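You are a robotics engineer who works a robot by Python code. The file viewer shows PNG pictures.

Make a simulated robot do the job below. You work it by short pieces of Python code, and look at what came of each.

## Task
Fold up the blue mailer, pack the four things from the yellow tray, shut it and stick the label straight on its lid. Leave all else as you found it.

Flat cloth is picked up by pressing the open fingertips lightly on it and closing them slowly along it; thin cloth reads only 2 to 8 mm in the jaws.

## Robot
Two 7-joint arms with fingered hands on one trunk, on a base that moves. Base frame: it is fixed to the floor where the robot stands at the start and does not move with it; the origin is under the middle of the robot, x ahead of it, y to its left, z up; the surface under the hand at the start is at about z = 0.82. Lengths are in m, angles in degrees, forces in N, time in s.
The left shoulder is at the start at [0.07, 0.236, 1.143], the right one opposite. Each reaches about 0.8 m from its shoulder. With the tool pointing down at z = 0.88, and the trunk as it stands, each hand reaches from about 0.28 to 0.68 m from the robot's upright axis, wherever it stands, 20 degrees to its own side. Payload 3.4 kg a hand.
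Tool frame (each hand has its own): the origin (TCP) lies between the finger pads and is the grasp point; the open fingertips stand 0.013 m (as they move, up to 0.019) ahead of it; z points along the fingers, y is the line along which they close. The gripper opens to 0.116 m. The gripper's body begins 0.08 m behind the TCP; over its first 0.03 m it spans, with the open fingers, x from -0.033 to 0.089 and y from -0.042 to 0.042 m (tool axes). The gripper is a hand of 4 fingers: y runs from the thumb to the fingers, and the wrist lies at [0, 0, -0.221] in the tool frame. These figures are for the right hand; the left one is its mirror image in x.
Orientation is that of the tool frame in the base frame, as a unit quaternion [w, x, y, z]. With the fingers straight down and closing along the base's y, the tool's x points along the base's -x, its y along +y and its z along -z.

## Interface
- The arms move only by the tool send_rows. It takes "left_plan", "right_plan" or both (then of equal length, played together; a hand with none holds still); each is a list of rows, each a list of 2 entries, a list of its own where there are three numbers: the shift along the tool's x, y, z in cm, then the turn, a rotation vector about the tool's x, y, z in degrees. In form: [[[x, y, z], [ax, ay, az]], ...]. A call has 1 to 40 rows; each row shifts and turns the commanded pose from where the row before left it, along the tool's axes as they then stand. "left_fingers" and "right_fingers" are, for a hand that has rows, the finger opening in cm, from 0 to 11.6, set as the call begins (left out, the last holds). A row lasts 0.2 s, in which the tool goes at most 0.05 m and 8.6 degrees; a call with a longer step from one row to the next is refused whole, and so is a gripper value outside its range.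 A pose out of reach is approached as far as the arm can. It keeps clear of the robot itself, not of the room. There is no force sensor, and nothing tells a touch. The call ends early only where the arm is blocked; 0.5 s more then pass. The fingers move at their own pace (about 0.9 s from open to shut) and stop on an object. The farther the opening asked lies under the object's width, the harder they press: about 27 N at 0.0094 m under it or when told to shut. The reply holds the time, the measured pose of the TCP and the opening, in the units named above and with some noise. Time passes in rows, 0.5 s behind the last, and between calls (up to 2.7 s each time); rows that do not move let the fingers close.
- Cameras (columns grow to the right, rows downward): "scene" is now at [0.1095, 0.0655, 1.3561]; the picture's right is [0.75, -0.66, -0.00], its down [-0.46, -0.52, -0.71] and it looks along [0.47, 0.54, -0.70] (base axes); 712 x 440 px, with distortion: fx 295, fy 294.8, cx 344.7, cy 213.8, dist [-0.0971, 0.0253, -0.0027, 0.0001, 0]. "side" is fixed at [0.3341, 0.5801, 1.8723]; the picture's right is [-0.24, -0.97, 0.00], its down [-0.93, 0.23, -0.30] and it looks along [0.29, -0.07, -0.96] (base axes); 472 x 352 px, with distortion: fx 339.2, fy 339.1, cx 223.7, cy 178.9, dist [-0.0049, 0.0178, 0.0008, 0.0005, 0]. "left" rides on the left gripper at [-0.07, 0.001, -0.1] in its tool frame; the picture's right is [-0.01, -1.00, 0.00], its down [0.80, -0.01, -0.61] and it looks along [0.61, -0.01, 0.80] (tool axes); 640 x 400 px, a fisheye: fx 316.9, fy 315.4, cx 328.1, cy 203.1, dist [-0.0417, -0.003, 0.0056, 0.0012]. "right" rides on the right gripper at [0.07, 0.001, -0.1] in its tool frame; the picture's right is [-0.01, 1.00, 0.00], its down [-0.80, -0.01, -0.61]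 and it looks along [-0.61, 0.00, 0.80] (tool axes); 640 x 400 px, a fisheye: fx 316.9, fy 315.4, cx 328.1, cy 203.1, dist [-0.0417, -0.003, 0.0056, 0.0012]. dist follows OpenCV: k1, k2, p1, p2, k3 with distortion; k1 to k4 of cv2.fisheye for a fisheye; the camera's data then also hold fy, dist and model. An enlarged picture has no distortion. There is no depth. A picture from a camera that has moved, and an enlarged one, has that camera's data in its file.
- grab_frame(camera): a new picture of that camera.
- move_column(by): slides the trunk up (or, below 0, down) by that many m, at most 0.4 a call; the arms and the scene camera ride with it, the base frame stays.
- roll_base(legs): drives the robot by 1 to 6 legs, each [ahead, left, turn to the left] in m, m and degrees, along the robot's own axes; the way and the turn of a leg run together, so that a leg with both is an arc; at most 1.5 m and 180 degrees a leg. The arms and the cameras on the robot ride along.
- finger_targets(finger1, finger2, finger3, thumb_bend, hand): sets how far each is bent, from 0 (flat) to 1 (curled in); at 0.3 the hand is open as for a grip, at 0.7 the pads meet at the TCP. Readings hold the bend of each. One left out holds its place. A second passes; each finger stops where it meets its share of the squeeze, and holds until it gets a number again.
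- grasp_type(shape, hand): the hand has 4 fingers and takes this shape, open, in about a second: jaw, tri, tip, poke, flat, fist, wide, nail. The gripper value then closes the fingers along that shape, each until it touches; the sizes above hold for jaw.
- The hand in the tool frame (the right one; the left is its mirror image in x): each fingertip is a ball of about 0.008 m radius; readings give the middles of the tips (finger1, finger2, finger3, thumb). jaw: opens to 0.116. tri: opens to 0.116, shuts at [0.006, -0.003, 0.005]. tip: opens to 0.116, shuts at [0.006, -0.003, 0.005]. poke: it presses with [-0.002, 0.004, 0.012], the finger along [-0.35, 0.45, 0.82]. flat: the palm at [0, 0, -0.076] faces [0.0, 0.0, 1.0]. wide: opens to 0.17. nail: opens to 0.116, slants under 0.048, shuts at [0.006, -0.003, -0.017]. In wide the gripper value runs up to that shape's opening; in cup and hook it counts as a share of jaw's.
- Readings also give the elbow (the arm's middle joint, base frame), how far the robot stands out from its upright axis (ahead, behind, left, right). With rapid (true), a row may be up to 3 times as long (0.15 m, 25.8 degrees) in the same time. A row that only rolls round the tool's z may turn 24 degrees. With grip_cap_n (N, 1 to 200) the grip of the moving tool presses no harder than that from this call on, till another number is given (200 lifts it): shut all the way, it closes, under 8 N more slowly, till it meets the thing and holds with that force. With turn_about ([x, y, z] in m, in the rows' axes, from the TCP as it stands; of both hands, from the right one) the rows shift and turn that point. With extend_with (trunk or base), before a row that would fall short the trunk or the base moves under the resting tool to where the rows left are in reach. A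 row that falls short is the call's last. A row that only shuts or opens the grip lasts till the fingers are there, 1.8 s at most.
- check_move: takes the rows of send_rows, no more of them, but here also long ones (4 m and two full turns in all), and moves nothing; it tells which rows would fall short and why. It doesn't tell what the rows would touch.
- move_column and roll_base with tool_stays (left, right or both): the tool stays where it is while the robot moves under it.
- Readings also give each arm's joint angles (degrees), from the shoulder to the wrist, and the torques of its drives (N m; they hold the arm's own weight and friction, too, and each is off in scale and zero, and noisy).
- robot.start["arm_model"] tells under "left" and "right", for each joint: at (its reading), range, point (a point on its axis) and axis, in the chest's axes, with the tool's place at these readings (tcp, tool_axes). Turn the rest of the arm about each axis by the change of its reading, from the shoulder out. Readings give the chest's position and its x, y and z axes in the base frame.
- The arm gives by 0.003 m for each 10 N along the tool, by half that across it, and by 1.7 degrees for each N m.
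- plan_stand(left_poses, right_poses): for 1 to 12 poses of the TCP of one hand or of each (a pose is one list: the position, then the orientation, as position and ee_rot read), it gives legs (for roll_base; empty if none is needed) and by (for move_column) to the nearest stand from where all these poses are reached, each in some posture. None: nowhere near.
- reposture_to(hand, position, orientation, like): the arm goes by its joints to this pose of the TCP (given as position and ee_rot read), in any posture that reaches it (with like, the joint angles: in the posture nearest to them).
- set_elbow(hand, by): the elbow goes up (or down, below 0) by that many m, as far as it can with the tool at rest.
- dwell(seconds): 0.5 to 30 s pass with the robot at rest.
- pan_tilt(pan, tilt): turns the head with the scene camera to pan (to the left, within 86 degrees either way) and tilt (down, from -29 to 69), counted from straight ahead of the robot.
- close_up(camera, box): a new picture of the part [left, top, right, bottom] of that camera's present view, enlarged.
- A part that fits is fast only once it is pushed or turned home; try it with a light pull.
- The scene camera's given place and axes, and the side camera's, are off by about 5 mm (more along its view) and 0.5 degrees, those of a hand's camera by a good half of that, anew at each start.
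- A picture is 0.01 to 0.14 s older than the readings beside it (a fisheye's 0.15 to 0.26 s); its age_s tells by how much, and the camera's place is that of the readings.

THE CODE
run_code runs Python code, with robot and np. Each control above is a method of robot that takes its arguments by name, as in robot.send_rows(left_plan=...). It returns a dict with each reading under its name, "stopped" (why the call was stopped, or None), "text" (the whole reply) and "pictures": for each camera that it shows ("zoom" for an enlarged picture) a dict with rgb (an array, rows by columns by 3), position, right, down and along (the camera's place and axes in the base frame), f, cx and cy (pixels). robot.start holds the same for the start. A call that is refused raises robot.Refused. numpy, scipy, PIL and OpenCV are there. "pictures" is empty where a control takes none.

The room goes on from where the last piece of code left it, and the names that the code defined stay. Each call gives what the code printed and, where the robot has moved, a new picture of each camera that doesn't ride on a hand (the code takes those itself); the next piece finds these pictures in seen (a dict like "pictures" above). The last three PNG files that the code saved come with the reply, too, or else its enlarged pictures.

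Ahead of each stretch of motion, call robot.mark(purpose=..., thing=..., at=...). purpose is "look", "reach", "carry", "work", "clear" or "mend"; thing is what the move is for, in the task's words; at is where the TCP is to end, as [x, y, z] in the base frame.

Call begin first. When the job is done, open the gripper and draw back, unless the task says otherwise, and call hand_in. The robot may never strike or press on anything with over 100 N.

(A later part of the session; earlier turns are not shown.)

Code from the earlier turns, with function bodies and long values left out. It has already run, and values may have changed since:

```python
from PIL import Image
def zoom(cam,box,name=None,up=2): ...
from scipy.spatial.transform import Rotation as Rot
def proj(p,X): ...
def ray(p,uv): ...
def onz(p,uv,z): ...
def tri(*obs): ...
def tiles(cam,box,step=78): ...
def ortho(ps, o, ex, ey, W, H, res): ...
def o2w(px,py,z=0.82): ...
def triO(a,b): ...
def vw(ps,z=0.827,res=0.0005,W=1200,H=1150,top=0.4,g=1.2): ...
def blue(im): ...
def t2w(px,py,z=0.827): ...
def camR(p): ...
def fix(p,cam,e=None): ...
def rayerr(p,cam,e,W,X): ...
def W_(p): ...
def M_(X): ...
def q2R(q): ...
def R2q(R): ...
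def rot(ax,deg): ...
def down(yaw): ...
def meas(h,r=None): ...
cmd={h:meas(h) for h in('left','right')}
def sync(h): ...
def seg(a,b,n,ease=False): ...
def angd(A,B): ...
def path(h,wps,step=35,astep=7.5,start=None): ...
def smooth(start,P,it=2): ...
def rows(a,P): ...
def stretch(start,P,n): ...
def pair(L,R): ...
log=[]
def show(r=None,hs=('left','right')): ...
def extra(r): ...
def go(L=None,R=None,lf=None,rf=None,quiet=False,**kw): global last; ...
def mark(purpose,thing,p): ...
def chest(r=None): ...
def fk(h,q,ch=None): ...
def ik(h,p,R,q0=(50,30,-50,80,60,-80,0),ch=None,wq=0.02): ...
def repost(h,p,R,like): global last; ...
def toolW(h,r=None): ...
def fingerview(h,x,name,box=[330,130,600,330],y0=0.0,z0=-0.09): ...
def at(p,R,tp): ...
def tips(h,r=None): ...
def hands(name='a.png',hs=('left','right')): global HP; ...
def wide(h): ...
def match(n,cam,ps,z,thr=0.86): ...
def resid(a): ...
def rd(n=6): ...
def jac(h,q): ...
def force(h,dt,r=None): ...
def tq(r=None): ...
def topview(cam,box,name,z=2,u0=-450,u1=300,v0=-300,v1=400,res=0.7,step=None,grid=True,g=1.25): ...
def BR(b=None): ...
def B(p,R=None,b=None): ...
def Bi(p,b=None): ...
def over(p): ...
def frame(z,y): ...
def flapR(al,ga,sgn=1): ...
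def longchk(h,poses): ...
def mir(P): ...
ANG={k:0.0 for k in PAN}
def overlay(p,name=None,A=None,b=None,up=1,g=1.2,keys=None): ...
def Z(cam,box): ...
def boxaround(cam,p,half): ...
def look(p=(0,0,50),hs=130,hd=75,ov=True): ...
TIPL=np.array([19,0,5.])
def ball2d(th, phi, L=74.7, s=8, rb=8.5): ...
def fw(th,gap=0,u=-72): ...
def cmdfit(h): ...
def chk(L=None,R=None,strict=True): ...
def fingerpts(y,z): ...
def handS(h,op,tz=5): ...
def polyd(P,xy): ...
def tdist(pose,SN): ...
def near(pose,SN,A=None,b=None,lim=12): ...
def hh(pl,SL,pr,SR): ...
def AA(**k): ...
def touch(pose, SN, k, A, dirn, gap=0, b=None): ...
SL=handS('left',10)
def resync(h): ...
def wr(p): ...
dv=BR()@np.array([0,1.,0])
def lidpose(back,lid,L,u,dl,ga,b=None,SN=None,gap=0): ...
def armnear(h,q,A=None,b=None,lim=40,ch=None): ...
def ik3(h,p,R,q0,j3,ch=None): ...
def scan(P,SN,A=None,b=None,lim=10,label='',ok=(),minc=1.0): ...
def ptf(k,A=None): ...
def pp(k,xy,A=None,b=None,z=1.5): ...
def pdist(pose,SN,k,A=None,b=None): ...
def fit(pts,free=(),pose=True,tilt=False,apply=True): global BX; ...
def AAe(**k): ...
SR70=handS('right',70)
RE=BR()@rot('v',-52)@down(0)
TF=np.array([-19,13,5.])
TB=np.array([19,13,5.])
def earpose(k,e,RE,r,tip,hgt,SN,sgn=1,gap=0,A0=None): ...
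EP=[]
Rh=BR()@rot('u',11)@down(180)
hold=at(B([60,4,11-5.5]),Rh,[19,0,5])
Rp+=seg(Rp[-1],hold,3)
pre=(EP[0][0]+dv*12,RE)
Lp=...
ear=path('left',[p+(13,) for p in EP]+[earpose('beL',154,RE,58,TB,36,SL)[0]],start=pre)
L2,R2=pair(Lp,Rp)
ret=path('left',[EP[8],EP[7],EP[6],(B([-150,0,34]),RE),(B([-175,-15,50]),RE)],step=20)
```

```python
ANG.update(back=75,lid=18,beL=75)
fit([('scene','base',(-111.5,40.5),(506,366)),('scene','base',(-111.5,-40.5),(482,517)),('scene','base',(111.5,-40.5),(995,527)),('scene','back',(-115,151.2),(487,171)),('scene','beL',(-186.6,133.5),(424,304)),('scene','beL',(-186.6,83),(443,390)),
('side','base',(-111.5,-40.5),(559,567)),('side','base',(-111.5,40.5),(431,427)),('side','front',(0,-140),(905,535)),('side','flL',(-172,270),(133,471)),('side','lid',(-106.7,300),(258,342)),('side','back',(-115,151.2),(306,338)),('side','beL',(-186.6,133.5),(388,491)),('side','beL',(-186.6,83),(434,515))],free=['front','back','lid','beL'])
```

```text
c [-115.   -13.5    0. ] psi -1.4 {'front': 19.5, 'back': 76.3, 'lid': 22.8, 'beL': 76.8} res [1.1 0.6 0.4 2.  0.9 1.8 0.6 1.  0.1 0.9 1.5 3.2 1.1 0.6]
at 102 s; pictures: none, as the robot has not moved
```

```python
mark('reach','blue mailer, front wall',B([-48,-180,15]))
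last=robot.move_column(by=0.15,tool_stays='both'); extra(last); print(last['stopped']); show(); print(cmdfit('left'),cmdfit('right'))
SH={h:fk(h,last[h+'_joint angles'])[2][1] for h in('left','right')}
def wr(p,h='left'): return round(np.linalg.norm(p[0]-221*p[1][:,2]-fk(h,last[h+'_joint angles'])[2][1]))
RF=BR()@rot('u',18)@rot('v',-44)@down(0); dv=BR()@np.array([0,1.,0])
hold=at(B([60,4,11-5.5]),BR()@rot('u',3)@down(180),[19,0,5])
FW={}
for th in range(20,146,5):
    o,h_=ball2d(th,18,s=np.interp(th,[20,45,85],[9,12,11])); A=AA(front=th)
    FW[th]=touch(at(B([-45,-76-o,h_+0.5]),RF,TIPL),SL,'front',A,BR()@np.array([0,np.sin(np.radians(max(th,90))),np.cos(np.radians(max(th,90)))]))
    if th%15==5 or th>135: print(th,np.round(Bi(FW[th][0])),near(FW[th],SL,A),hh(FW[th],SL,hold,SR70),wr(FW[th]),near(hold,SR70,A,lim=15))
```

```text
None
left at [-292.4  -25.5   48.1] err [-2.3 -0.7 -1.9] ang 0.9 open 6.0 q [15.0, 54.3, -35.3, 92.8, 108.3, -65.9, -86.6] tq [7.0, 4.9, 5.47, 2.91, 0.43, 0.12, -0.1]
right at [-55.    4.7  21.7] err [-0.8 -1.   7.7] ang 0.7 open 69.3 q [55.4, 26.2, -83.6, 97.6, 48.4, -81.8, -16.8] tq [3.41, 0.13, -0.36, -1.08, 0.13, 0.83, 0.05]
[1.6504 0.2807 0.1611] [ 0.3248  0.8611 -7.3396]
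20 [ -48. -173.   12.] {'front': (0.0, 'f3.5'), 'feL': (6.0, 'f3.4'), 'table': (9.0, 'f3.16')} (132, 'f2.6', 'cam') 298 {'base': (-5.5, 'f1.16'), 'lid': (2.9, 'wrist'), 'tuck': (-0.5, 'wrist'), 'outR': (7.2, 'th.16'), 'table': (-2.5, 'f1.16')}
35 [ -48. -163.   28.] {'front': (0.0, 'f3.5'), 'feL': (4.4, 'f3.4')} (121, 'f2.9', 'cam') 289 {'base': (-5.5, 'f1.16'), 'lid': (2.9, 'wrist'), 'tuck': (-0.5, 'wrist'), 'outR': (7.2, 'th.16'), 'table': (-2.5, 'f1.16')}
50 [ -48. -150.   42.] {'front': (0.0, 'f3.4'), 'feL': (3.7, 'f3.4')} (109, 'f2.11', 'cam') 285 {'base': (-5.5, 'f1.16'), 'lid': (2.9, 'wrist'), 'tuck': (-0.5, 'wrist'), 'outR': (7.2, 'th.16'), 'table': (-2.5, 'f1.16')}
65 [ -48. -134.   53.] {'front': (0.0, 'f3.5'), 'feL': (3.5, 'f3.4')} (97, 'f2.13', 'cam') 286 {'base': (-5.5, 'f1.16'), 'lid': (2.9, 'wrist'), 'tuck': (-0.5, 'wrist'), 'outR': (7.2, 'th.16'), 'table': (-2.5, 'f1.16')}
80 [ -48. -118.   60.] {'front': (0.0, 'f3.6'), 'feL': (5.2, 'f3.4')} (87, 'f2.13', 'cam') 291 {'base': (-5.5, 'f1.16'), 'lid': (2.9, 'wrist'), 'tuck': (-0.5, 'wrist'), 'outR': (7.2, 'th.16'), 'table': (-2.5, 'f1.16')}
95 [ -48. -103.   64.] {'front': (0.0, 'f3.16'), 'feL': (7.6, 'f3.5')} (80, 'f2.13', 'cam') 298 {'base': (-5.5, 'f1.16'), 'lid': (2.9, 'wrist'), 'tuck': (-0.5, 'wrist'), 'outR': (7.2, 'th.16'), 'table': (-2.5, 'f1.16')}
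110 [-48. -88.  64.] {'front': (0.0, 'f3.16'), 'feL': (9.3, 'f3.6')} (69, 'f2.16', 'f1.6') 309 {'base': (-5.5, 'f1.16'), 'lid': (2.9, 'wrist'), 'tuck': (-0.5, 'wrist'), 'outR': (7.2, 'th.16'), 'table': (-2.5, 'f1.16')}
125 [-48. -72.  61.] {'front': (0.0, 'f3.16'), 'feL': (10.3, 'f3.6')} (55, 'f2.16', 'f1.6') 322 {'base': (-5.5, 'f1.16'), 'lid': (2.9, 'wrist'), 'tuck': (-0.5, 'wrist'), 'outR': (7.2, 'th.16'), 'table': (-2.5, 'f1.16')}
140 [-48. -58.  54.] {'front': (0.0, 'f3.16'), 'feL': (11.0, 'f3.6')} (43, 'f2.16', 'f1.6') 338 {'base': (-5.5, 'f1.16'), 'front': (9.6, 'f1.6'), 'lid': (2.9, 'wrist'), 'tuck': (-0.5, 'wrist'), 'feR': (11.9, 'th.6'), 'outR': (7.2, 'th.16'), 'table': (-2.5, 'f1.16')}
145 [-48. -53.  50.] {'front': (0.0, 'f3.16'), 'feL': (11.2, 'f3.6')} (39, 'f2.16', 'f1.6') 344 {'base': (-5.5, 'f1.16'), 'front': (6.8, 'f1.7'), 'lid': (2.9, 'wrist'), 'tuck': (-0.5, 'wrist'), 'feR': (9.2, 'th.8'), 'outR': (7.2, 'th.16'), 'table': (-2.5, 'f1.16')}
at 105 s; pictures: scene, side
```

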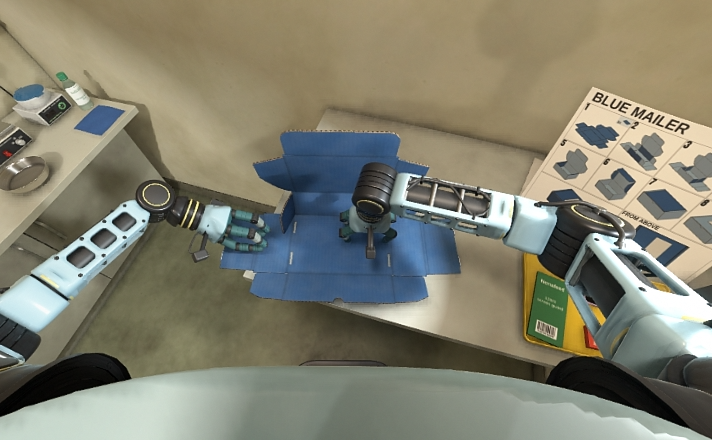

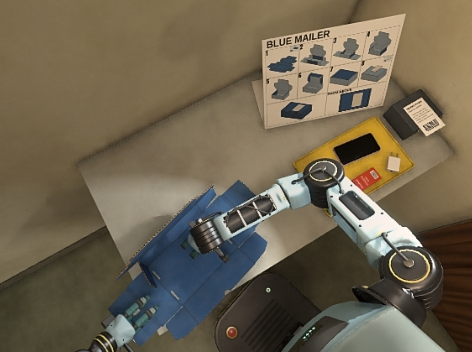

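```python
hold=at(B([60,4,11-5.5]),BR()@rot('u',5)@down(180),[19,0,5])
p0=(FW[20][0]-dv*10,RF)
Lp=smooth(cmd['left'],path('left',[(B([-130,-120,72]),Rot.from_matrix([RE,RF]).mean().as_matrix(),28),(p0[0]+[-18,-14,42],RF,22),(p0[0]+[0,-3,6],RF,13),p0+(8,)]),1)
scan(Lp,SL,lim=15)
Rp=path('right',[hold],step=3,astep=1)
fold=[FW[t] for t in (20,25,30,35,45,55,65,75,85,95,105,115,125,130,135,140)]
fold+=[seg(FW[140],FW[145],2)[0]]*3
L2,R2=pair(Lp,Rp); chk(L2+fold,R2+[hold]*len(fold))
go(Lp,Rp)
mark('work','blue mailer, front wall',fold[-1][0])
go(fold)
ANG['front']=142
look((-20,-20,40),130,75)
```

```text
{'front': (9.2, 'f3.5', 14), 'feL': (14.0, 'f3.5', 14)}
34 rows: every row is in reach
  >> left joints allow a turn about the tool's z of: [230.0, -240.0]
  >> right joints allow a turn about the tool's z of: [230.0, -160.0]
left at [-167.2 -196.2   15.8] err [ 0.8 -1.1  3.3] ang 1.1 open 6.1 q [-16.8, 58.1, -44.3, 131.5, 43.9, -31.0, -51.6] tq [2.17, 2.62, 2.69, 4.95, -0.05, 0.49, -0.05]
right at [-54.4   5.8  19.9] err [ 0.  -1.7  7.8] ang 0.7 open 70.0 q [56.0, 24.1, -81.8, 92.0, 54.8, -83.3, -21.5] tq [5.84, -0.62, 1.13, -0.68, -0.09, 0.42, 0.01]
  >> left joints allow a turn about the tool's z of: [120.0, -260.0]
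left at [-165.7  -69.7   55.1] err [-0.9 -1.8  3. ] ang 1.0 open 5.7 q [7.4, 49.9, -42.9, 120.5, 65.0, -45.6, -58.7] tq [6.78, 2.87, 6.35, 2.2, -0.78, 1.14, -0.05]
right at [-54.8   7.2  20. ] err [-0.4 -0.3  7.9] ang 0.6 open 69.3 q [55.9, 24.1, -81.6, 91.9, 54.7, -83.0, -21.3] tq [3.85, -0.12, -0.09, 0.49, 0.66, 0.0, -0.16]
at 113 s; pictures: scene, side, a.png, b.png
```

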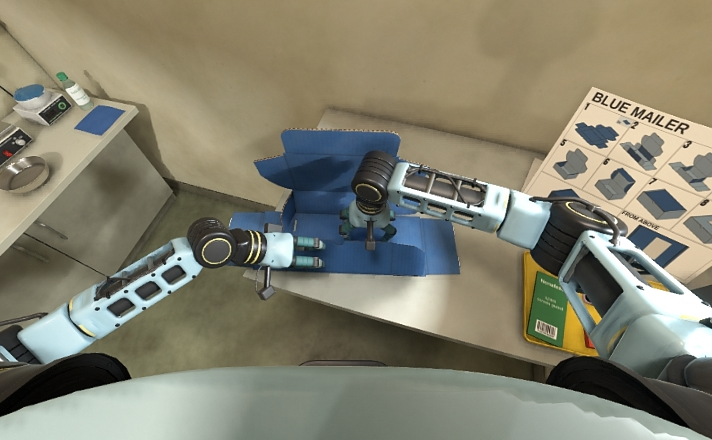

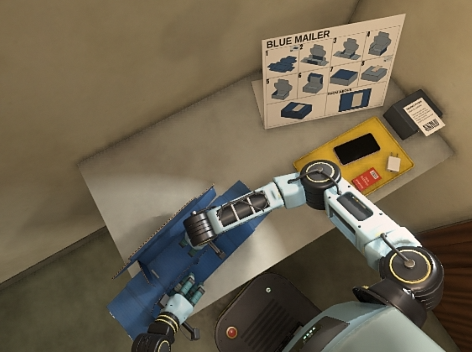

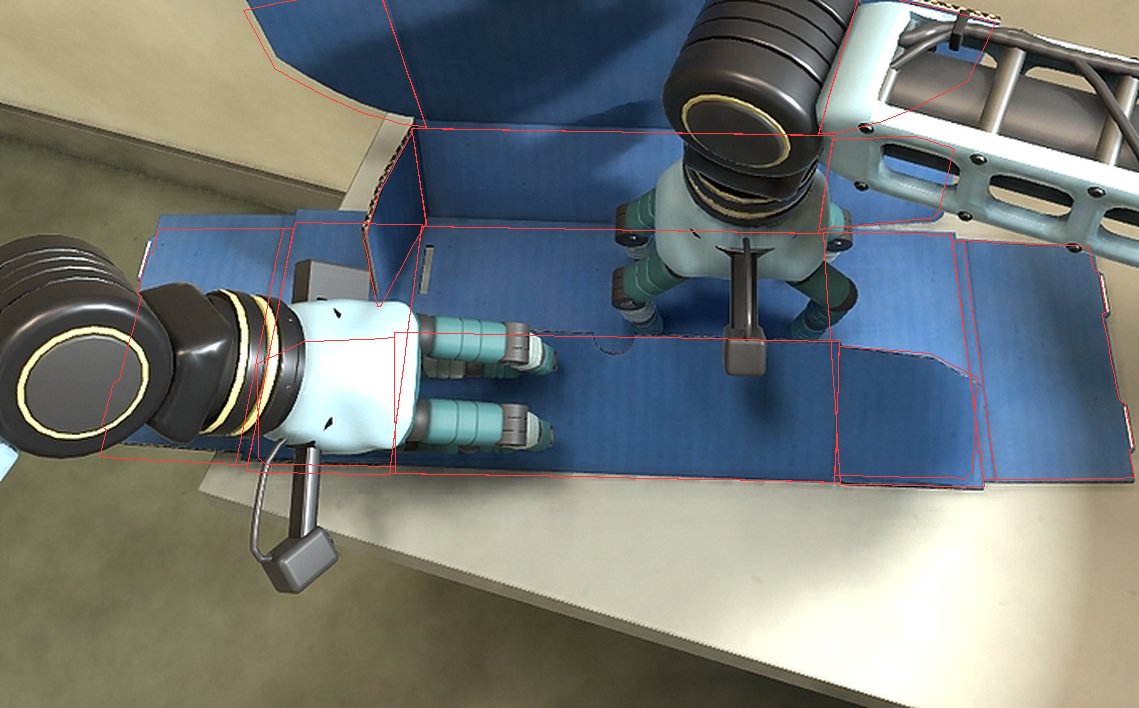

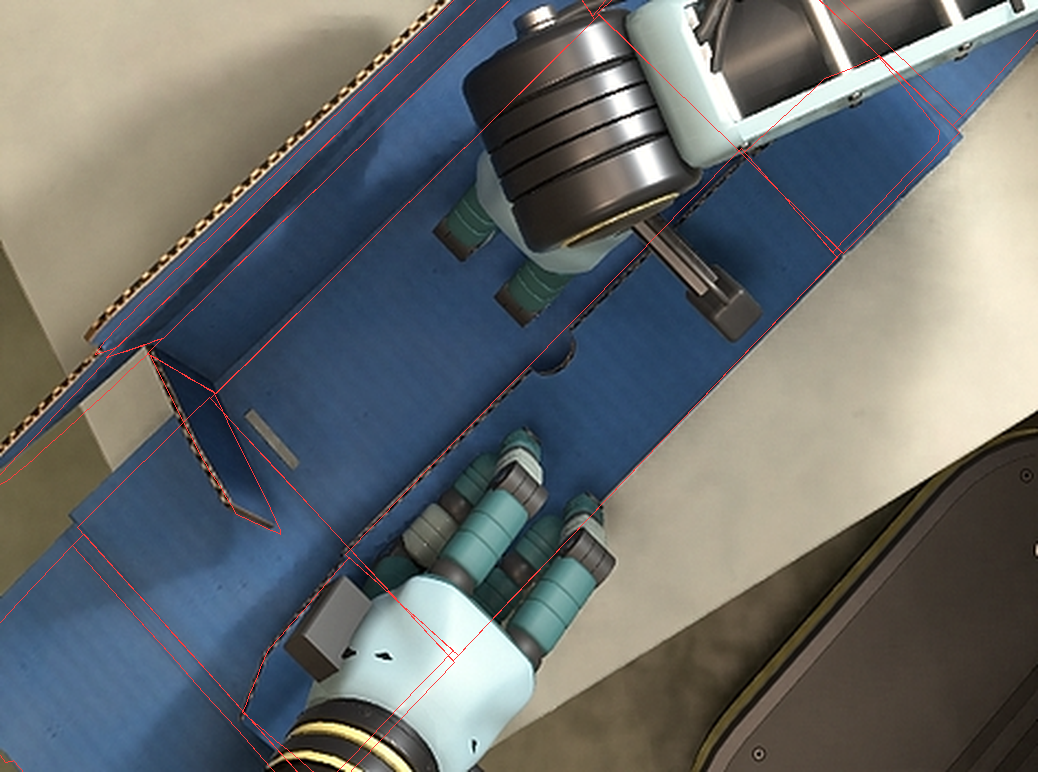

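```python
fit([('scene','base',(-111.5,40.5),(427,269)),('scene','inR',(272.2,-70.4),(1134,481)),('scene','outL',(-193,77),(297,210)),('scene','front',(115,-150.7),(838,342)),('scene','back',(-115,151.2),(413,119)),
('side','base',(-111.5,40.5),(272,439)),('side','outL',(-193,77),(70,517)),('side','outR',(193,-77),(962,133)),('side','front',(0,-140),(570,368)),('side','feL',(-186.6,-133),(243,716)),('side','beL',(-186.6,133.5),(230,505)),('side','back',(-115,151.2),(146,347))],free=['front','back','beL'])
n=BR()@np.array([0,np.sin(np.radians(145)),np.cos(np.radians(145))])
more=seg(cmd['left'],(cmd['left'][0]+n*7.5,RF),3)
chk(more); go(more+more[-1:])
print(force('left',np.array(last['left_joint torques'])-np.array(log[-2]['left_joint torques'])))
look((-20,-20,40),130,75); Image.open('a.png').save('c.png')
resync('left') if False else None
ret=path('left',[FW[130],FW[115],FW[100],FW[85],FW[70],(FW[65][0]+[-25,-6,-4],RF)],step=22)
mark('reach','blue mailer, left front ear',ret[-1][0])
chk(ret); go(ret)
ANG['front']=83
look((-20,-20,40),130,75)
```

```text
c [-115.   -10.7    0. ] psi -2.3 {'front': 132.8, 'back': 76.7, 'beL': 76.7} res [1.2 0.6 2.7 2.8 2.  0.6 0.8 2.2 0.8 1.6 0.3 1.6]
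3 rows: every row is in reach
  >> left joints allow a turn about the tool's z of: [120.0, -270.0]
left at [-167.1  -66.8   51.7] err [-2.4 -3.1  5.8] ang 1.0 open 6.3 q [7.7, 49.3, -43.2, 119.3, 65.1, -45.2, -59.7] tq [5.46, 4.39, 4.85, 0.14, -1.13, 0.47, 0.02]
right at [-55.    6.8  20.1] err [-0.5 -0.7  8. ] ang 0.4 open 69.8 q [56.0, 23.9, -81.8, 91.7, 54.6, -83.2, -21.4] tq [4.25, -0.66, 0.23, 0.29, 0.8, -0.13, -0.07]
[-0.1 -0.2  5.6]
7 rows: every row is in reach
  >> left joints allow a turn about the tool's z of: [220.0, -270.0]
left at [-193.2 -152.    52. ] err [-1.4  0.2  3.2] ang 1.0 open 6.2 q [-8.3, 65.4, -41.7, 133.6, 58.5, -32.5, -53.8] tq [3.76, 3.57, 3.62, 4.56, 0.08, 0.51, -0.11]
right at [-54.8   7.   20. ] err [-0.4 -0.5  7.9] ang 0.5 open 69.2 q [55.9, 24.2, -81.6, 92.0, 54.9, -83.1, -21.6] tq [5.02, -0.74, 0.55, -0.33, 0.07, 0.24, 0.05]
at 116 s; pictures: scene, side, c.png, a.png, b.png
```

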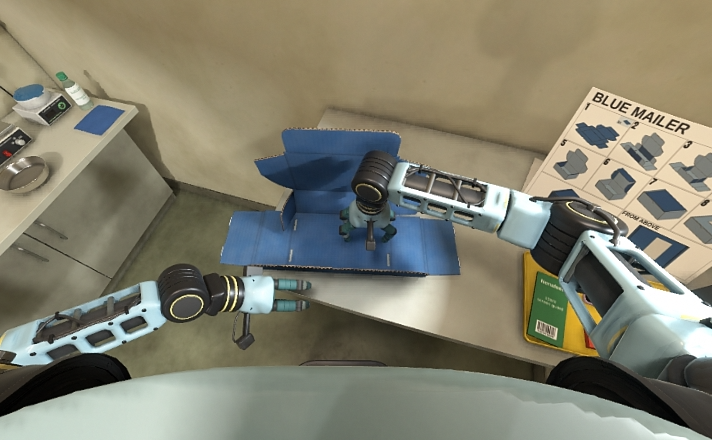

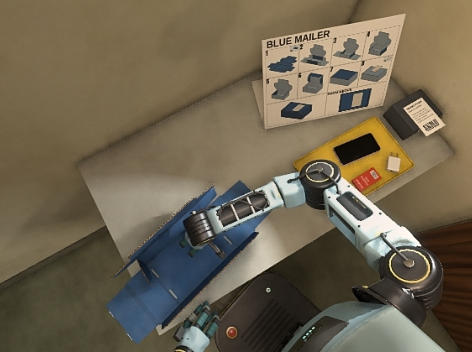

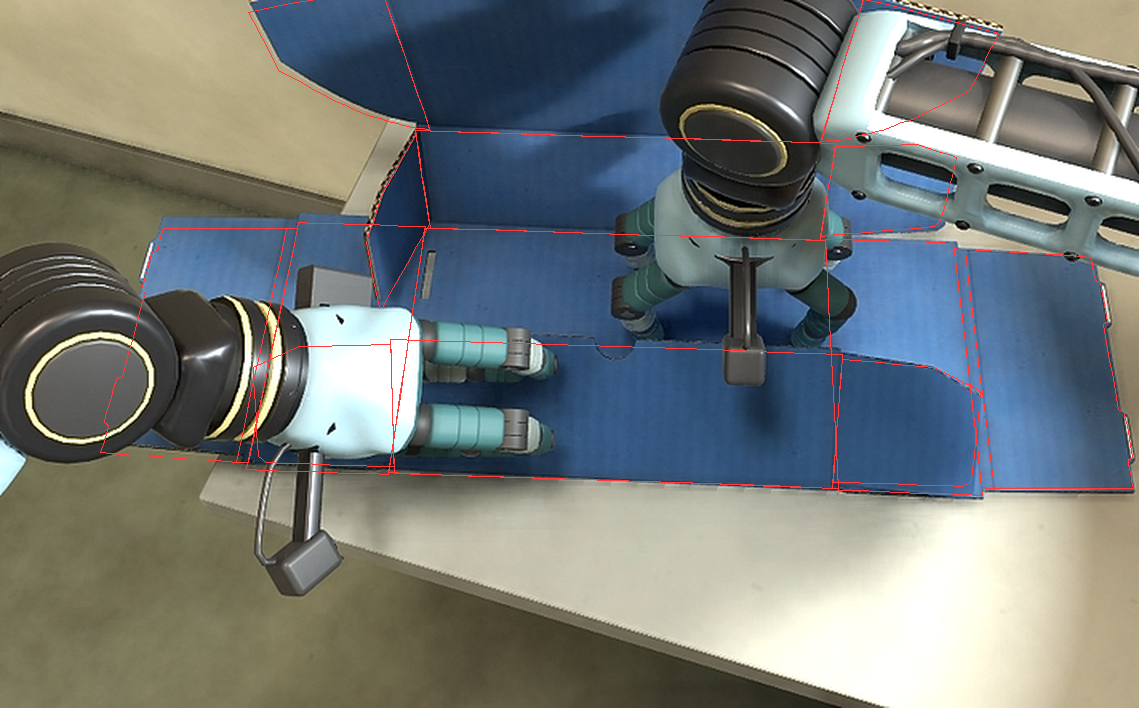

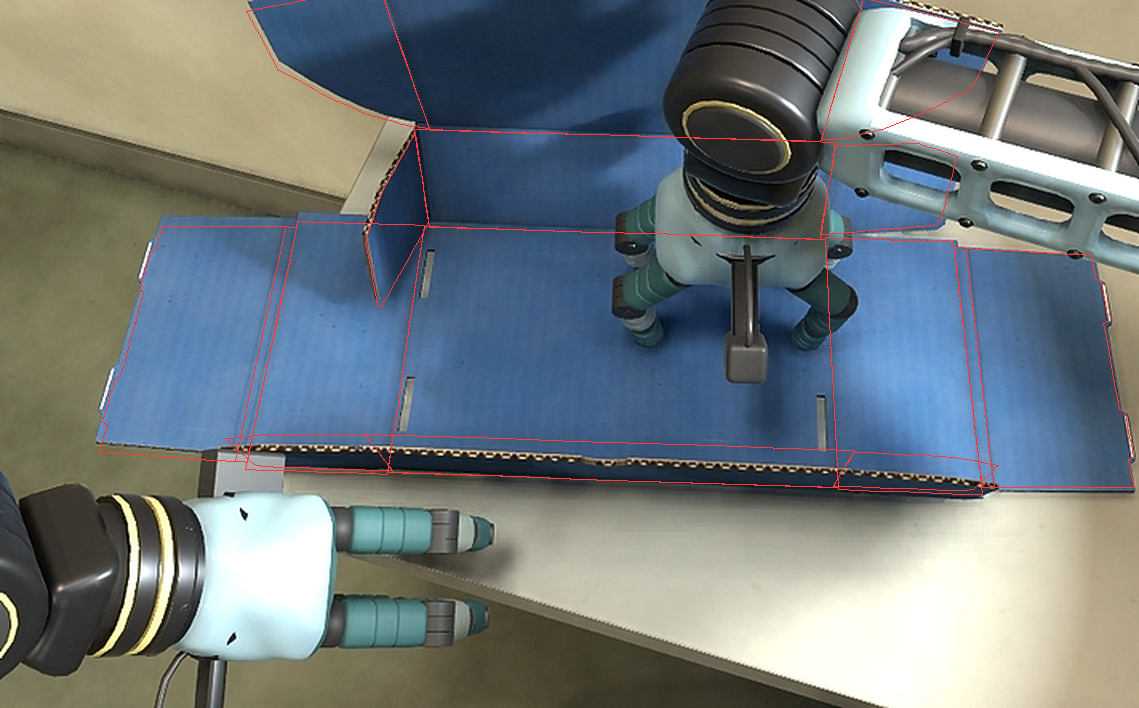

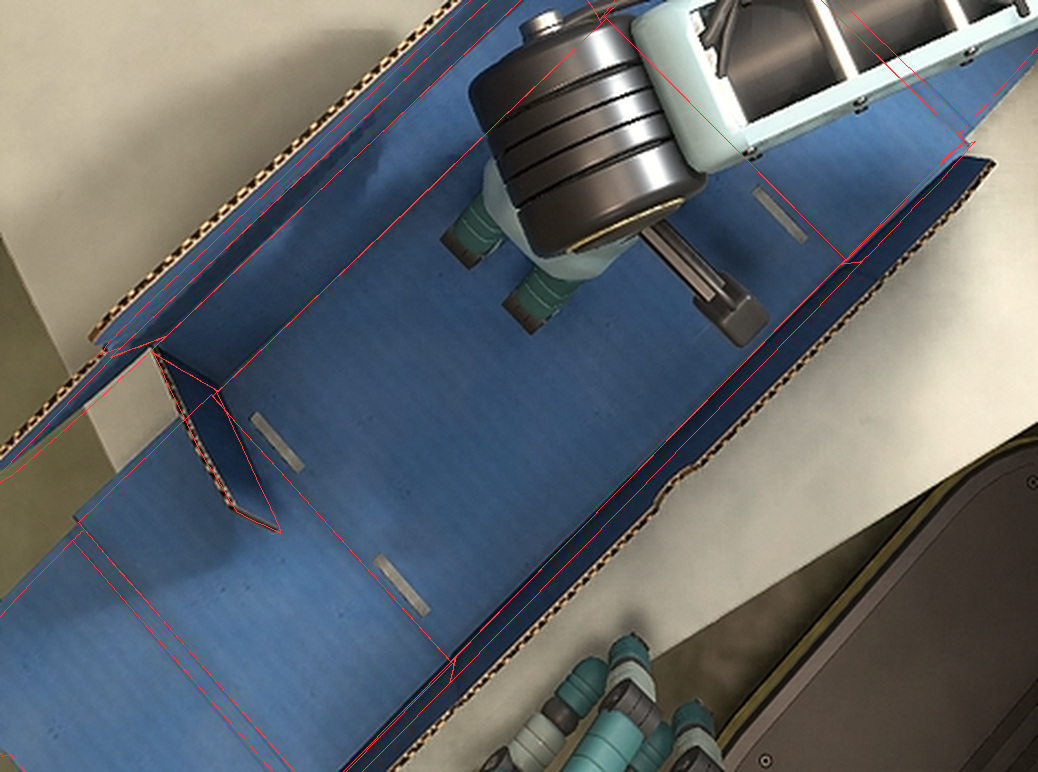

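```python
ANG['front']=74
fit([('scene','base',(-111.5,40.5),(428,274)),('scene','base',(-111.5,-40.5),(406,404)),('scene','base',(111.5,-40.5),(821,422)),('scene','outL',(-193,77),(298,214)),('scene','feR',(186.6,-133),(997,487)),('scene','back',(-115,151.2),(414,123)),
('side','base',(-111.5,40.5),(277,442)),('side','base',(-111.5,-40.5),(402,585)),('side','base',(111.5,-40.5),(780,215)),('side','front',(0,-140),(670,480)),('side','feR',(186.6,-133),(993,163)),('side','beL',(-186.6,133.5),(235,508)),('side','beL',(-186.6,83),(279,531)),('side','back',(-115,151.2),(152,349)),('side','lid',(-106.7,300),(104,349))],free=['front','back','beL','lid'])
resync('left')
RE=BR()@rot('v',-52)@down(0)
EP=[]
for e,r,tip,fr in [(0,55,TB,74),(15,56,TB,80),(35,57,TB,84),(55,57,TB,84),(75,58,TB,82),(90,34,TF,80),(105,46,TF,76),(120,52,TF,73),(135,56,TF,71),(146,57,TF,70)]:
    P_,A=earpose('feL',e,RE,r,tip,36,SL,A0=AA(front=fr)); EP.append(P_)
    print(e,np.round(Bi(P_[0])),near(P_,SL,A,lim=8),np.round(pdist(P_,SL,'feL',A)[2]),hh(P_,SL,hold,SR70),wr(P_))
```

```text
c [-115.4  -10.     0. ] psi -3.1 {'front': 74.6, 'back': 77.3, 'beL': 77.1, 'lid': 21.3} res [0.6 1.  1.5 2.  0.2 2.6 1.1 1.2 1.1 2.  1.4 0.5 0.9 1.3 0.3]
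0 [-182. -122.   29.] {'feL': (0.0, 'f2.10'), 'table': (7.5, 'f3.13')} [-178. -143.   -8.] (184, 'f2.16', 'f1.6') 388
15 [-184.  -99.   29.] {'feL': (0.0, 'f2.10'), 'outL': (4.9, 'f3.15'), 'spL': (6.3, 'f3.14'), 'inL': (6.2, 'f3.6'), 'table': (7.5, 'f3.12')} [-180. -137.   -9.] (176, 'f2.16', 'f1.6') 404
35 [-179.  -74.   29.] {'feL': (0.0, 'f2.16'), 'outL': (4.5, 'f3.14'), 'spL': (4.5, 'f3.13'), 'inL': (3.9, 'f3.6'), 'table': (7.5, 'th.11')} [-172. -108.   -8.] (162, 'f2.16', 'f1.6') 420
55 [-167.  -57.   29.] {'feL': (0.0, 'f2.16'), 'outL': (4.5, 'f3.12'), 'spL': (4.5, 'f3.10'), 'inL': (3.9, 'f3.6'), 'table': (7.4, 'th.9')} [-172. -106.   -8.] (147, 'f2.16', 'f1.6') 428
75 [-151.  -47.   29.] {'feL': (0.0, 'f2.16'), 'outL': (4.4, 'f3.8'), 'spL': (4.1, 'f3.6'), 'inL': (3.9, 'f3.6'), 'table': (6.9, 'th.6')} [-172. -103.   -8.] (129, 'f2.16', 'f1.6') 431
90 [-136.  -30.   29.] {'feL': (0.0, 'f2.16'), 'outL': (3.9, 'f3.6'), 'spL': (5.0, 'f3.6'), 'table': (6.9, 'f3.6')} [-185.  -99.   -8.] (113, 'f2.16', 'f1.6') 441
105 [-125.  -20.   29.] {'feL': (0.0, 'f1.16'), 'beL': (4.7, 'f3.16'), 'outL': (3.9, 'f3.6'), 'table': (6.9, 'f3.6')} [-159. -100.   -8.] (101, 'f2.16', 'f1.6') 446
120 [-111.  -19.   29.] {'base': (4.5, 'f3.16'), 'feL': (0.0, 'f1.16'), 'beL': (3.0, 'f3.13'), 'outL': (3.9, 'f3.6'), 'table': (6.9, 'f3.6')} [-164.  -98.   -8.] (87, 'f2.16', 'f1.6') 444
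135 [-96. -22.  29.] {'base': (4.5, 'f3.13'), 'feL': (0.0, 'f1.16'), 'beL': (5.5, 'f3.10'), 'outL': (3.9, 'f3.6'), 'table': (6.9, 'f3.6')} [-168.  -97.   -8.] (73, 'f2.16', 'f1.6') 439
146 [-87. -29.  29.] {'base': (4.5, 'f3.11'), 'feL': (0.0, 'f1.16'), 'outL': (3.9, 'f3.6'), 'table': (6.9, 'f3.6')} [-170.  -99.   -8.] (64, 'f2.16', 'f1.6') 433
at 116 s; pictures: scene, side
```

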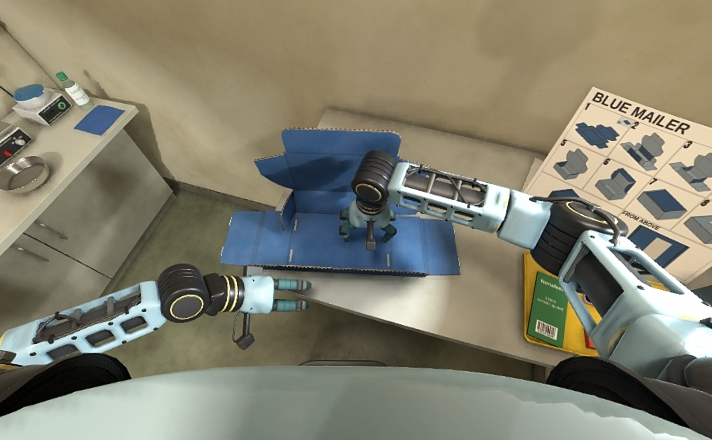

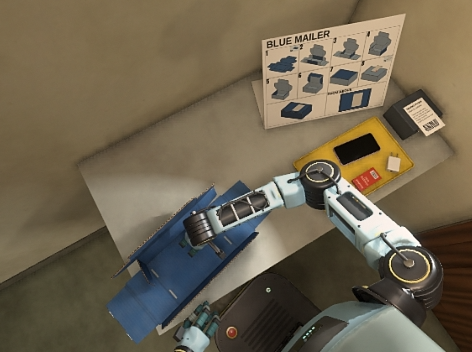

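```python
EP=[earpose('feL',e,RE,r,tip,36,SL,A0=AA(front=fr))[0] for e,r,tip,fr in [(0,55,TB,74),(15,56,TB,80),(35,57,TB,84),(55,57,TB,84),(75,58,TB,83),(90,34,TF,82),(105,47,TF,79),(120,53,TF,76),(136,57,TF,74)]]
dv=BR()@np.array([0,1.,0])
pre=(EP[0][0]-dv*10,RE)
Lp=smooth(cmd['left'],path('left',[(pre[0]+[25,-8,8],RE,22),pre+(14,)]),1)
scan(Lp,SL,lim=15)
ear=path('left',[p+(13,) for p in EP],start=pre)
ret=path('left',[EP[7],EP[6],(B([-155,-22,31]),RE),(B([-200,-18,38]),RE)],step=22,start=EP[-1])
chk(Lp+ear+ret)
mark('work','blue mailer, left front ear',ear[-1][0])
go(Lp+ear+ear[-1:])
ANG['feL']=136
look((-70,-20,40),130,75); Image.open('a.png').save('c.png')
mark('reach','blue mailer, left side wall',ret[-1][0])
go(ret)
ANG['feL']=75
look((-70,-20,40),130,75)
```

```text
{'feL': (10.3, 'f2.10', 6), 'table': (8.9, 'f3.16', 6)}
31 rows: every row is in reach
  >> left joints allow a turn about the tool's z of: [90.0, -250.0]
left at [-211.2  -25.2   29.6] err [-0.6 -0.   0.8] ang 0.3 open 5.5 q [20.0, 45.9, -44.2, 94.2, 98.7, -59.8, -78.8] tq [7.39, 2.35, 5.19, 4.23, 0.58, 0.14, -0.11]
right at [-54.8   6.9  19.8] err [-0.3 -0.5  7.7] ang 0.6 open 69.2 q [56.0, 24.1, -81.8, 92.1, 54.8, -83.3, -21.4] tq [4.5, 0.18, 1.02, -0.27, 0.13, 0.53, -0.07]
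  >> left joints allow a turn about the tool's z of: [80.0, -270.0]
left at [-316.6  -17.9   38.8] err [-0.5 -0.7  0.8] ang 0.2 open 5.5 q [16.8, 54.4, -35.7, 87.3, 109.8, -69.1, -92.2] tq [7.92, 6.01, 5.98, 2.77, 0.58, -0.09, -0.11]
right at [-55.    6.9  20.1] err [-0.5 -0.5  8. ] ang 0.8 open 69.7 q [56.0, 24.1, -81.7, 92.1, 54.8, -83.3, -21.4] tq [5.07, -0.47, 0.01, -0.5, 0.24, 0.31, 0.09]
at 124 s; pictures: scene, side, c.png, a.png, b.png
```

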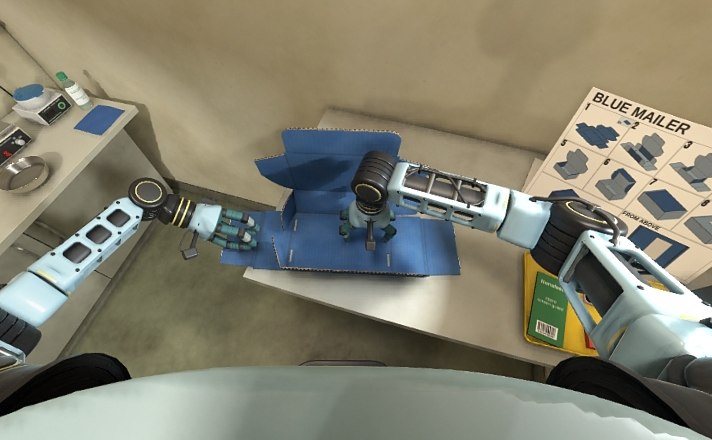

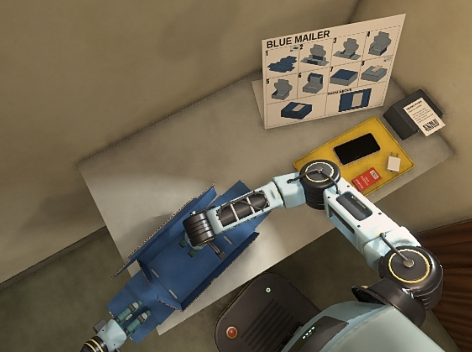

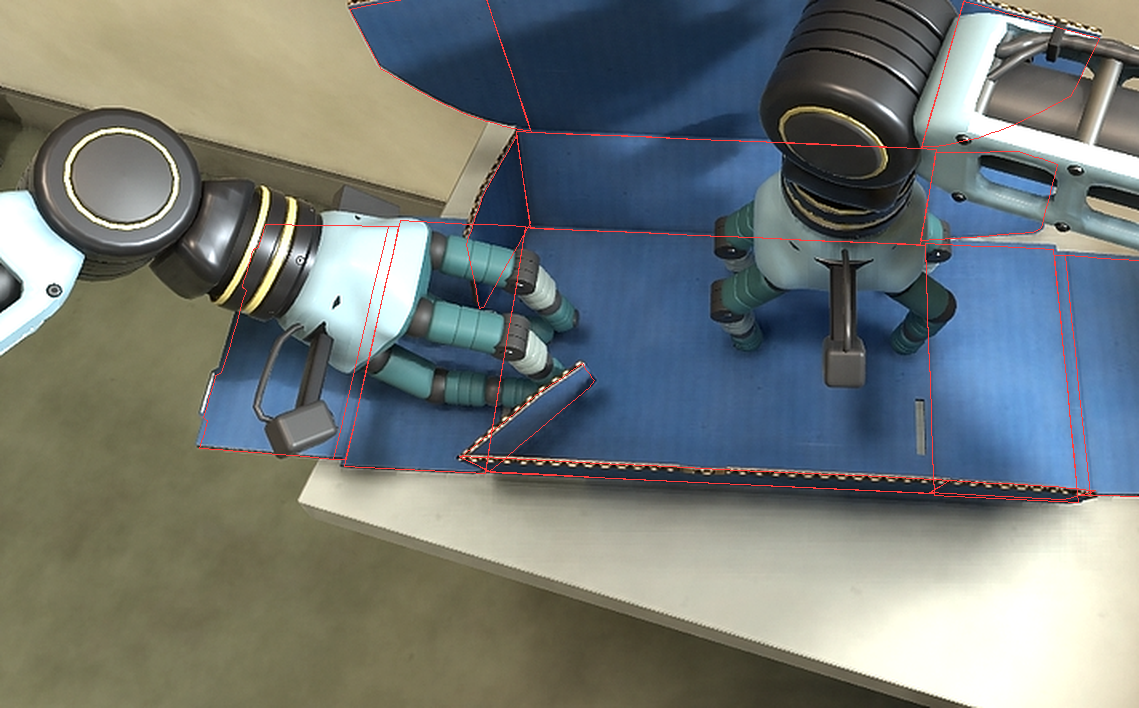

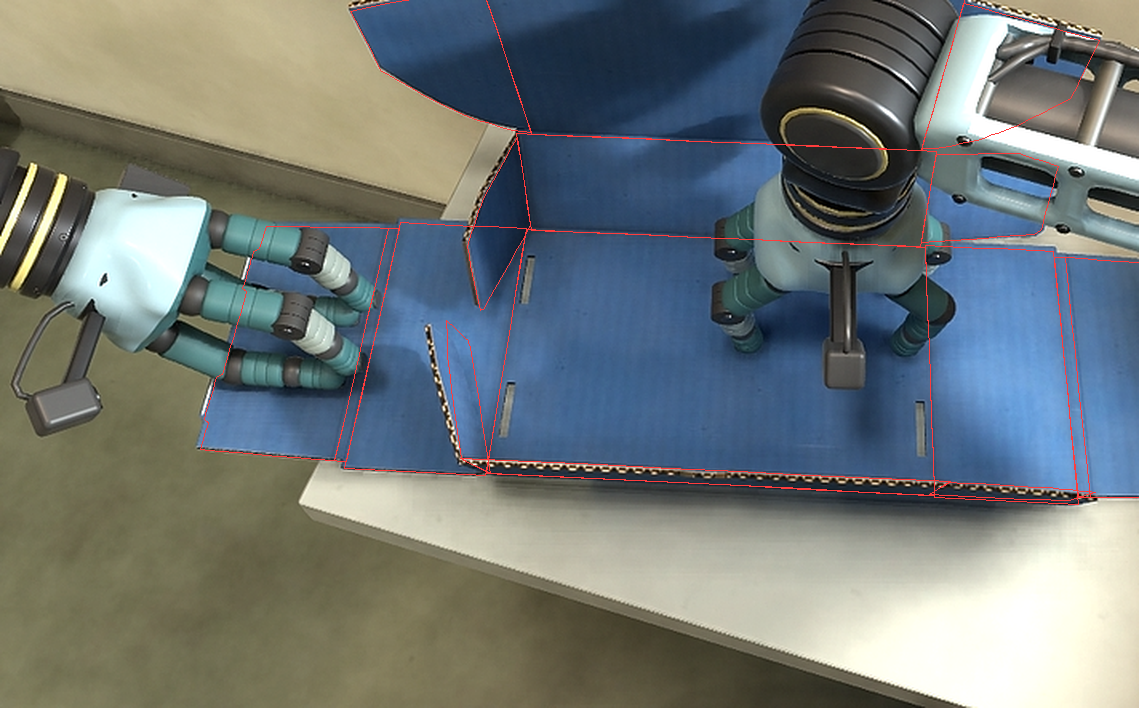

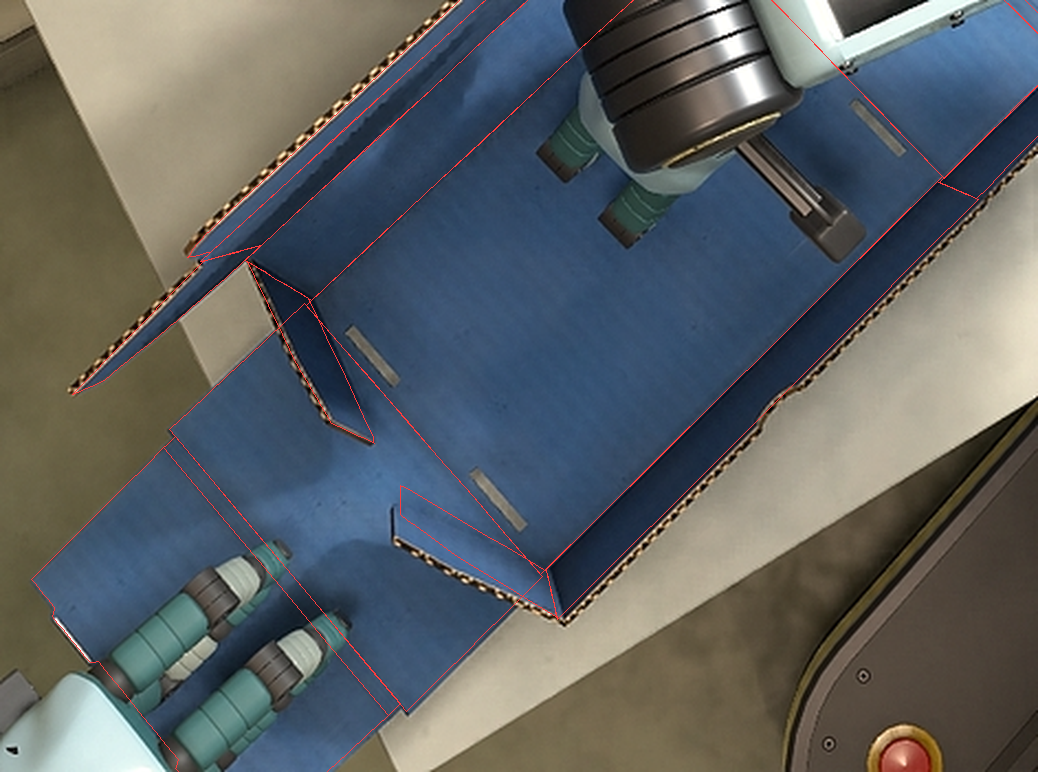

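```python
ANG.update(feL=66,front=73)
def sidepose(n,out,bend,r,lean,op,vc=-5,gap=0,A0=None,split=0.5,tz=5):
    s=-1 if n=='L' else 1; h='left' if n=='L' else 'right'
    A=dict(A0 or ANG); A.update({'out'+n:out,'sp'+n:bend*split,'in'+n:bend*(1-split)})
    R=BR()@rot('v',s*lean)@down(0 if n=='L' else 180); SN=handS(h,op,tz)
    p=pp('in'+n,(s*(199.4+r),vc,-8),A); nrm=BR()@ptf('in'+n,A)[0][:,2]
    return touch(at(p,R,[0,op/2+8,tz]),SN,'in'+n,A,nrm,gap),A
OP=64; SL64=handS('left',OP)
keysA=[(0,0,64,72),(12,14,64,68),(26,22,63,62),(42,24,62,55),(58,26,60,48),(72,28,59,42),(84,32,58,36),(88,48,57,31),(89,65,57,28),(90,80,57,25)]
WA=[]
for k in keysA:
    P_,A=sidepose('L',*k,OP); WA.append(P_)
    print(k,np.round(Bi(P_[0])),near(P_,SL64,A,lim=15),hh(P_,SL64,hold,SR70),wr(P_))
P0,_=sidepose('L',*keysA[0],OP,gap=8)
du=BR()@np.array([1.,0,0])
Lp=smooth(cmd['left'],path('left',[(B([-290,-10,55]),BR()@rot('v',-60)@down(0),22),(P0[0]-du*32+[0,0,30],P0[1],18),(P0[0]-du*14+[0,0,-6],P0[1],14),P0+(9,)]),1)
scan(Lp[:2],SL,lim=20); scan(Lp[2:],SL64,lim=20)
up=path('left',[w+(15,) for w in WA],start=P0)
chk(Lp+up)
```

```text
(0, 0, 64, 72) [-281.   -5.  -54.] {'inL': (0.0, 'f1.12')} (260, 'f2.16', 'f2.6') 617
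(12, 14, 64, 68) [-280.   -5.    1.] {'inL': (0.0, 'f1.13')} (248, 'f2.16', 'f2.6') 570
(26, 22, 63, 62) [-263.   -5.   46.] {'inL': (0.0, 'f1.16')} (228, 'f2.16', 'f2.6') 520
(42, 24, 62, 55) [-238.   -5.   80.] {'inL': (0.0, 'f2.16')} (206, 'f2.16', 'f2.6') 474
(58, 26, 60, 48) [-206.   -5.  103.] {'inL': (0.0, 'f1.16')} (178, 'f2.16', 'f2.6') 435
(72, 28, 59, 42) [-174.   -5.  116.] {'inL': (0.0, 'f1.16')} (151, 'f2.16', 'palm') 409
(84, 32, 58, 36) [-143.   -5.  119.] {'inL': (0.0, 'f1.16')} (118, 'f2.16', 'palm') 392
(88, 48, 57, 31) [-121.   -5.  113.] {'feL': (7.9, 'th.16'), 'inL': (0.0, 'f1.16')} (94, 'f2.16', 'palm') 387
(89, 65, 57, 28) [-107.   -5.  101.] {'feL': (-1.1, 'th.16'), 'beL': (3.1, 'f3.16'), 'outL': (10.8, 'f3.16'), 'spL': (11.0, 'f3.16'), 'inL': (0.0, 'f1.16')} (79, 'f2.16', 'palm') 388
(90, 80, 57, 25) [-98.  -5.  88.] {'feL': (-2.5, 'th.13'), 'beL': (-2.9, 'f3.16'), 'outL': (4.4, 'f3.16'), 'spL': (8.6, 'f3.16'), 'inL': (0.0, 'f1.16')} (63, 'f2.16', 'f2.6') 391
 {'inL': (15.1, 'f3.6', 0)}
 {'inL': (1.0, 'f3.16', 0)}
43 rows: left hand would fall short: row 9, 10, 11, 12 (row 9: the arm is stretched; short by 0.018 m and 2.0 degrees; another posture of the arm reaches the last pose; with extend_with the robot looks for a place from which the rows are in reach)
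Traceback (most recent call last):
  File "code63", line 20, in <module>
    chk(Lp+up)
    ~~~^^^^^^^
  File "code28", line 16, in chk
    if strict and not ok: raise RuntimeError('not in reach')
                          ^^^^^^^^^^^^^^^^^^^^^^^^^^^^^^^^^^
RuntimeError: not in reach
at 124 s; pictures: scene, side
```

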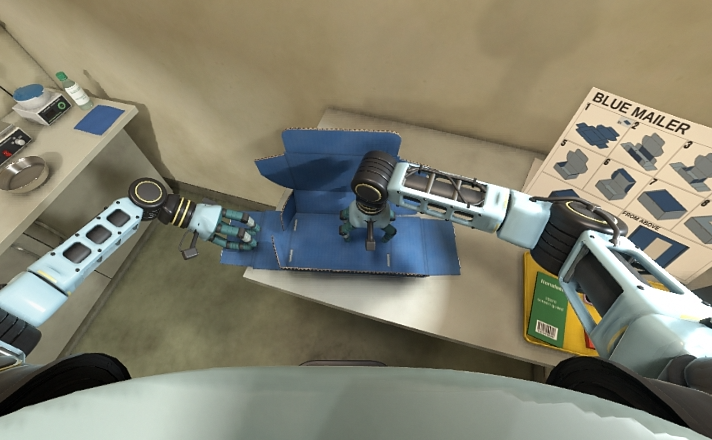

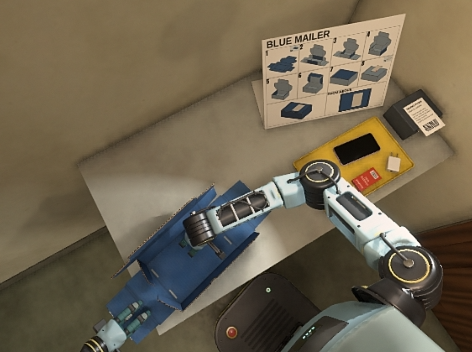

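```python
def sidepose(n,out,bend,r,lean,op,vc=-5,gap=0,A0=None,split=0.5,tz=5,yaw=0):
    s=-1 if n=='L' else 1; h='left' if n=='L' else 'right'
    A=dict(A0 or ANG); A.update({'out'+n:out,'sp'+n:bend*split,'in'+n:bend*(1-split)})
    R=BR()@rot('w',-s*yaw)@rot('v',s*lean)@down(0 if n=='L' else 180); SN=handS(h,op,tz)
    p=pp('in'+n,(s*(199.4+r),vc,-8),A); nrm=BR()@ptf('in'+n,A)[0][:,2]
    return touch(at(p,R,[0,op/2+8,tz]),SN,'in'+n,A,nrm,gap),A
keysA=[(0,0,66,66,22),(12,14,66,64,18),(26,22,65,60,10),(42,24,63,55,3),(58,26,60,48,0),(72,28,59,42,0),(84,32,58,36,0),(88,48,57,31,0),(89,65,57,28,0),(90,80,57,25,0)]
WA=[]
for k in keysA:
    P_,A=sidepose('L',*k[:4],OP,yaw=k[4]); WA.append(P_)
    if k[0]<30: print(k,np.round(Bi(P_[0])),near(P_,SL64,A,lim=15),np.round(pdist(P_,SL64,'inL',A)[2]),wr(P_))
P0,_=sidepose('L',*keysA[0][:4],OP,gap=6,yaw=22)
Lp=smooth(cmd['left'],path('left',[(B([-270,-15,66]),BR()@rot('w',12)@rot('v',-56)@down(0),22),(B([-325,-22,35]),P0[1],22),(P0[0]-du*30+[0,0,22],P0[1],20),(P0[0]-du*14+[0,0,-3],P0[1],14),P0+(9,)]),1)
scan(Lp[:1],SL,lim=20); scan(Lp[1:2],handS('left',40),lim=20); scan(Lp[2:],SL64,lim=20)
up=path('left',[w+(15,) for w in WA],start=P0); n1=len(path('left',[w+(15,) for w in WA[:5]],start=P0))
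chk(Lp+up)
mark('reach','blue mailer, left side wall',P0[0])
go(Lp,lf=OP)
mark('work','blue mailer, left side wall',WA[-1][0])
go(up[:n1])
ANG.update(outL=58,spL=13,inL=13,feL=78,beL=82)
look((-100,0,50),130,75); hands('c.png')
```

```text
(0, 0, 66, 66, 22) [-285.  -13.  -63.] {'inL': (0.0, 'f1.9')} [-281.  -32.   -7.] 554
(12, 14, 66, 64, 18) [-286.  -12.   -2.] {'inL': (0.0, 'f1.12')} [-277.  -27.   -8.] 517
(26, 22, 65, 60, 10) [-267.   -9.   46.] {'inL': (0.0, 'f1.14')} [-272.  -25.   -8.] 489
 {'inL': (19.2, 'th.6', 0)}
 {'inL': (15.4, 'th.16', 0)}
 {'inL': (6.0, 'f1.7', 14)}
45 rows: every row is in reach
  >> left joints allow a turn about the tool's z of: [50.0, -300.0]
left at [-401.4  -10.   -70.2] err [-0.9 -2.7  1.7] ang 0.2 open 64.0 q [12.2, 39.3, -26.6, 44.5, 126.7, -72.6, -123.3] tq [6.45, 6.73, 3.81, 2.73, 0.6, -0.38, -0.05]
right at [-55.    6.9  20.1] err [-0.6 -0.6  8. ] ang 0.7 open 69.7 q [56.0, 24.1, -81.7, 91.9, 54.8, -83.2, -21.4] tq [4.81, -0.5, 0.18, -0.39, 0.24, 0.39, -0.02]
  >> left joints allow a turn about the tool's z of: [90.0, -260.0]
left at [-323.2   -4.3  104.1] err [-1.7 -0.5  0.6] ang 0.2 open 63.8 q [23.0, 60.0, -35.3, 95.2, 109.3, -72.3, -81.4] tq [8.75, 4.9, 6.72, 2.9, 0.68, 0.1, -0.08]
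right at [-54.8   7.   20. ] err [-0.4 -0.5  7.9] ang 0.7 open 69.9 q [55.8, 24.1, -81.8, 91.9, 54.8, -82.9, -21.6] tq [4.19, 0.06, 0.56, -0.04, 0.18, 0.51, 0.0]
at 131 s; pictures: scene, side, a.png, b.png, c.png
```

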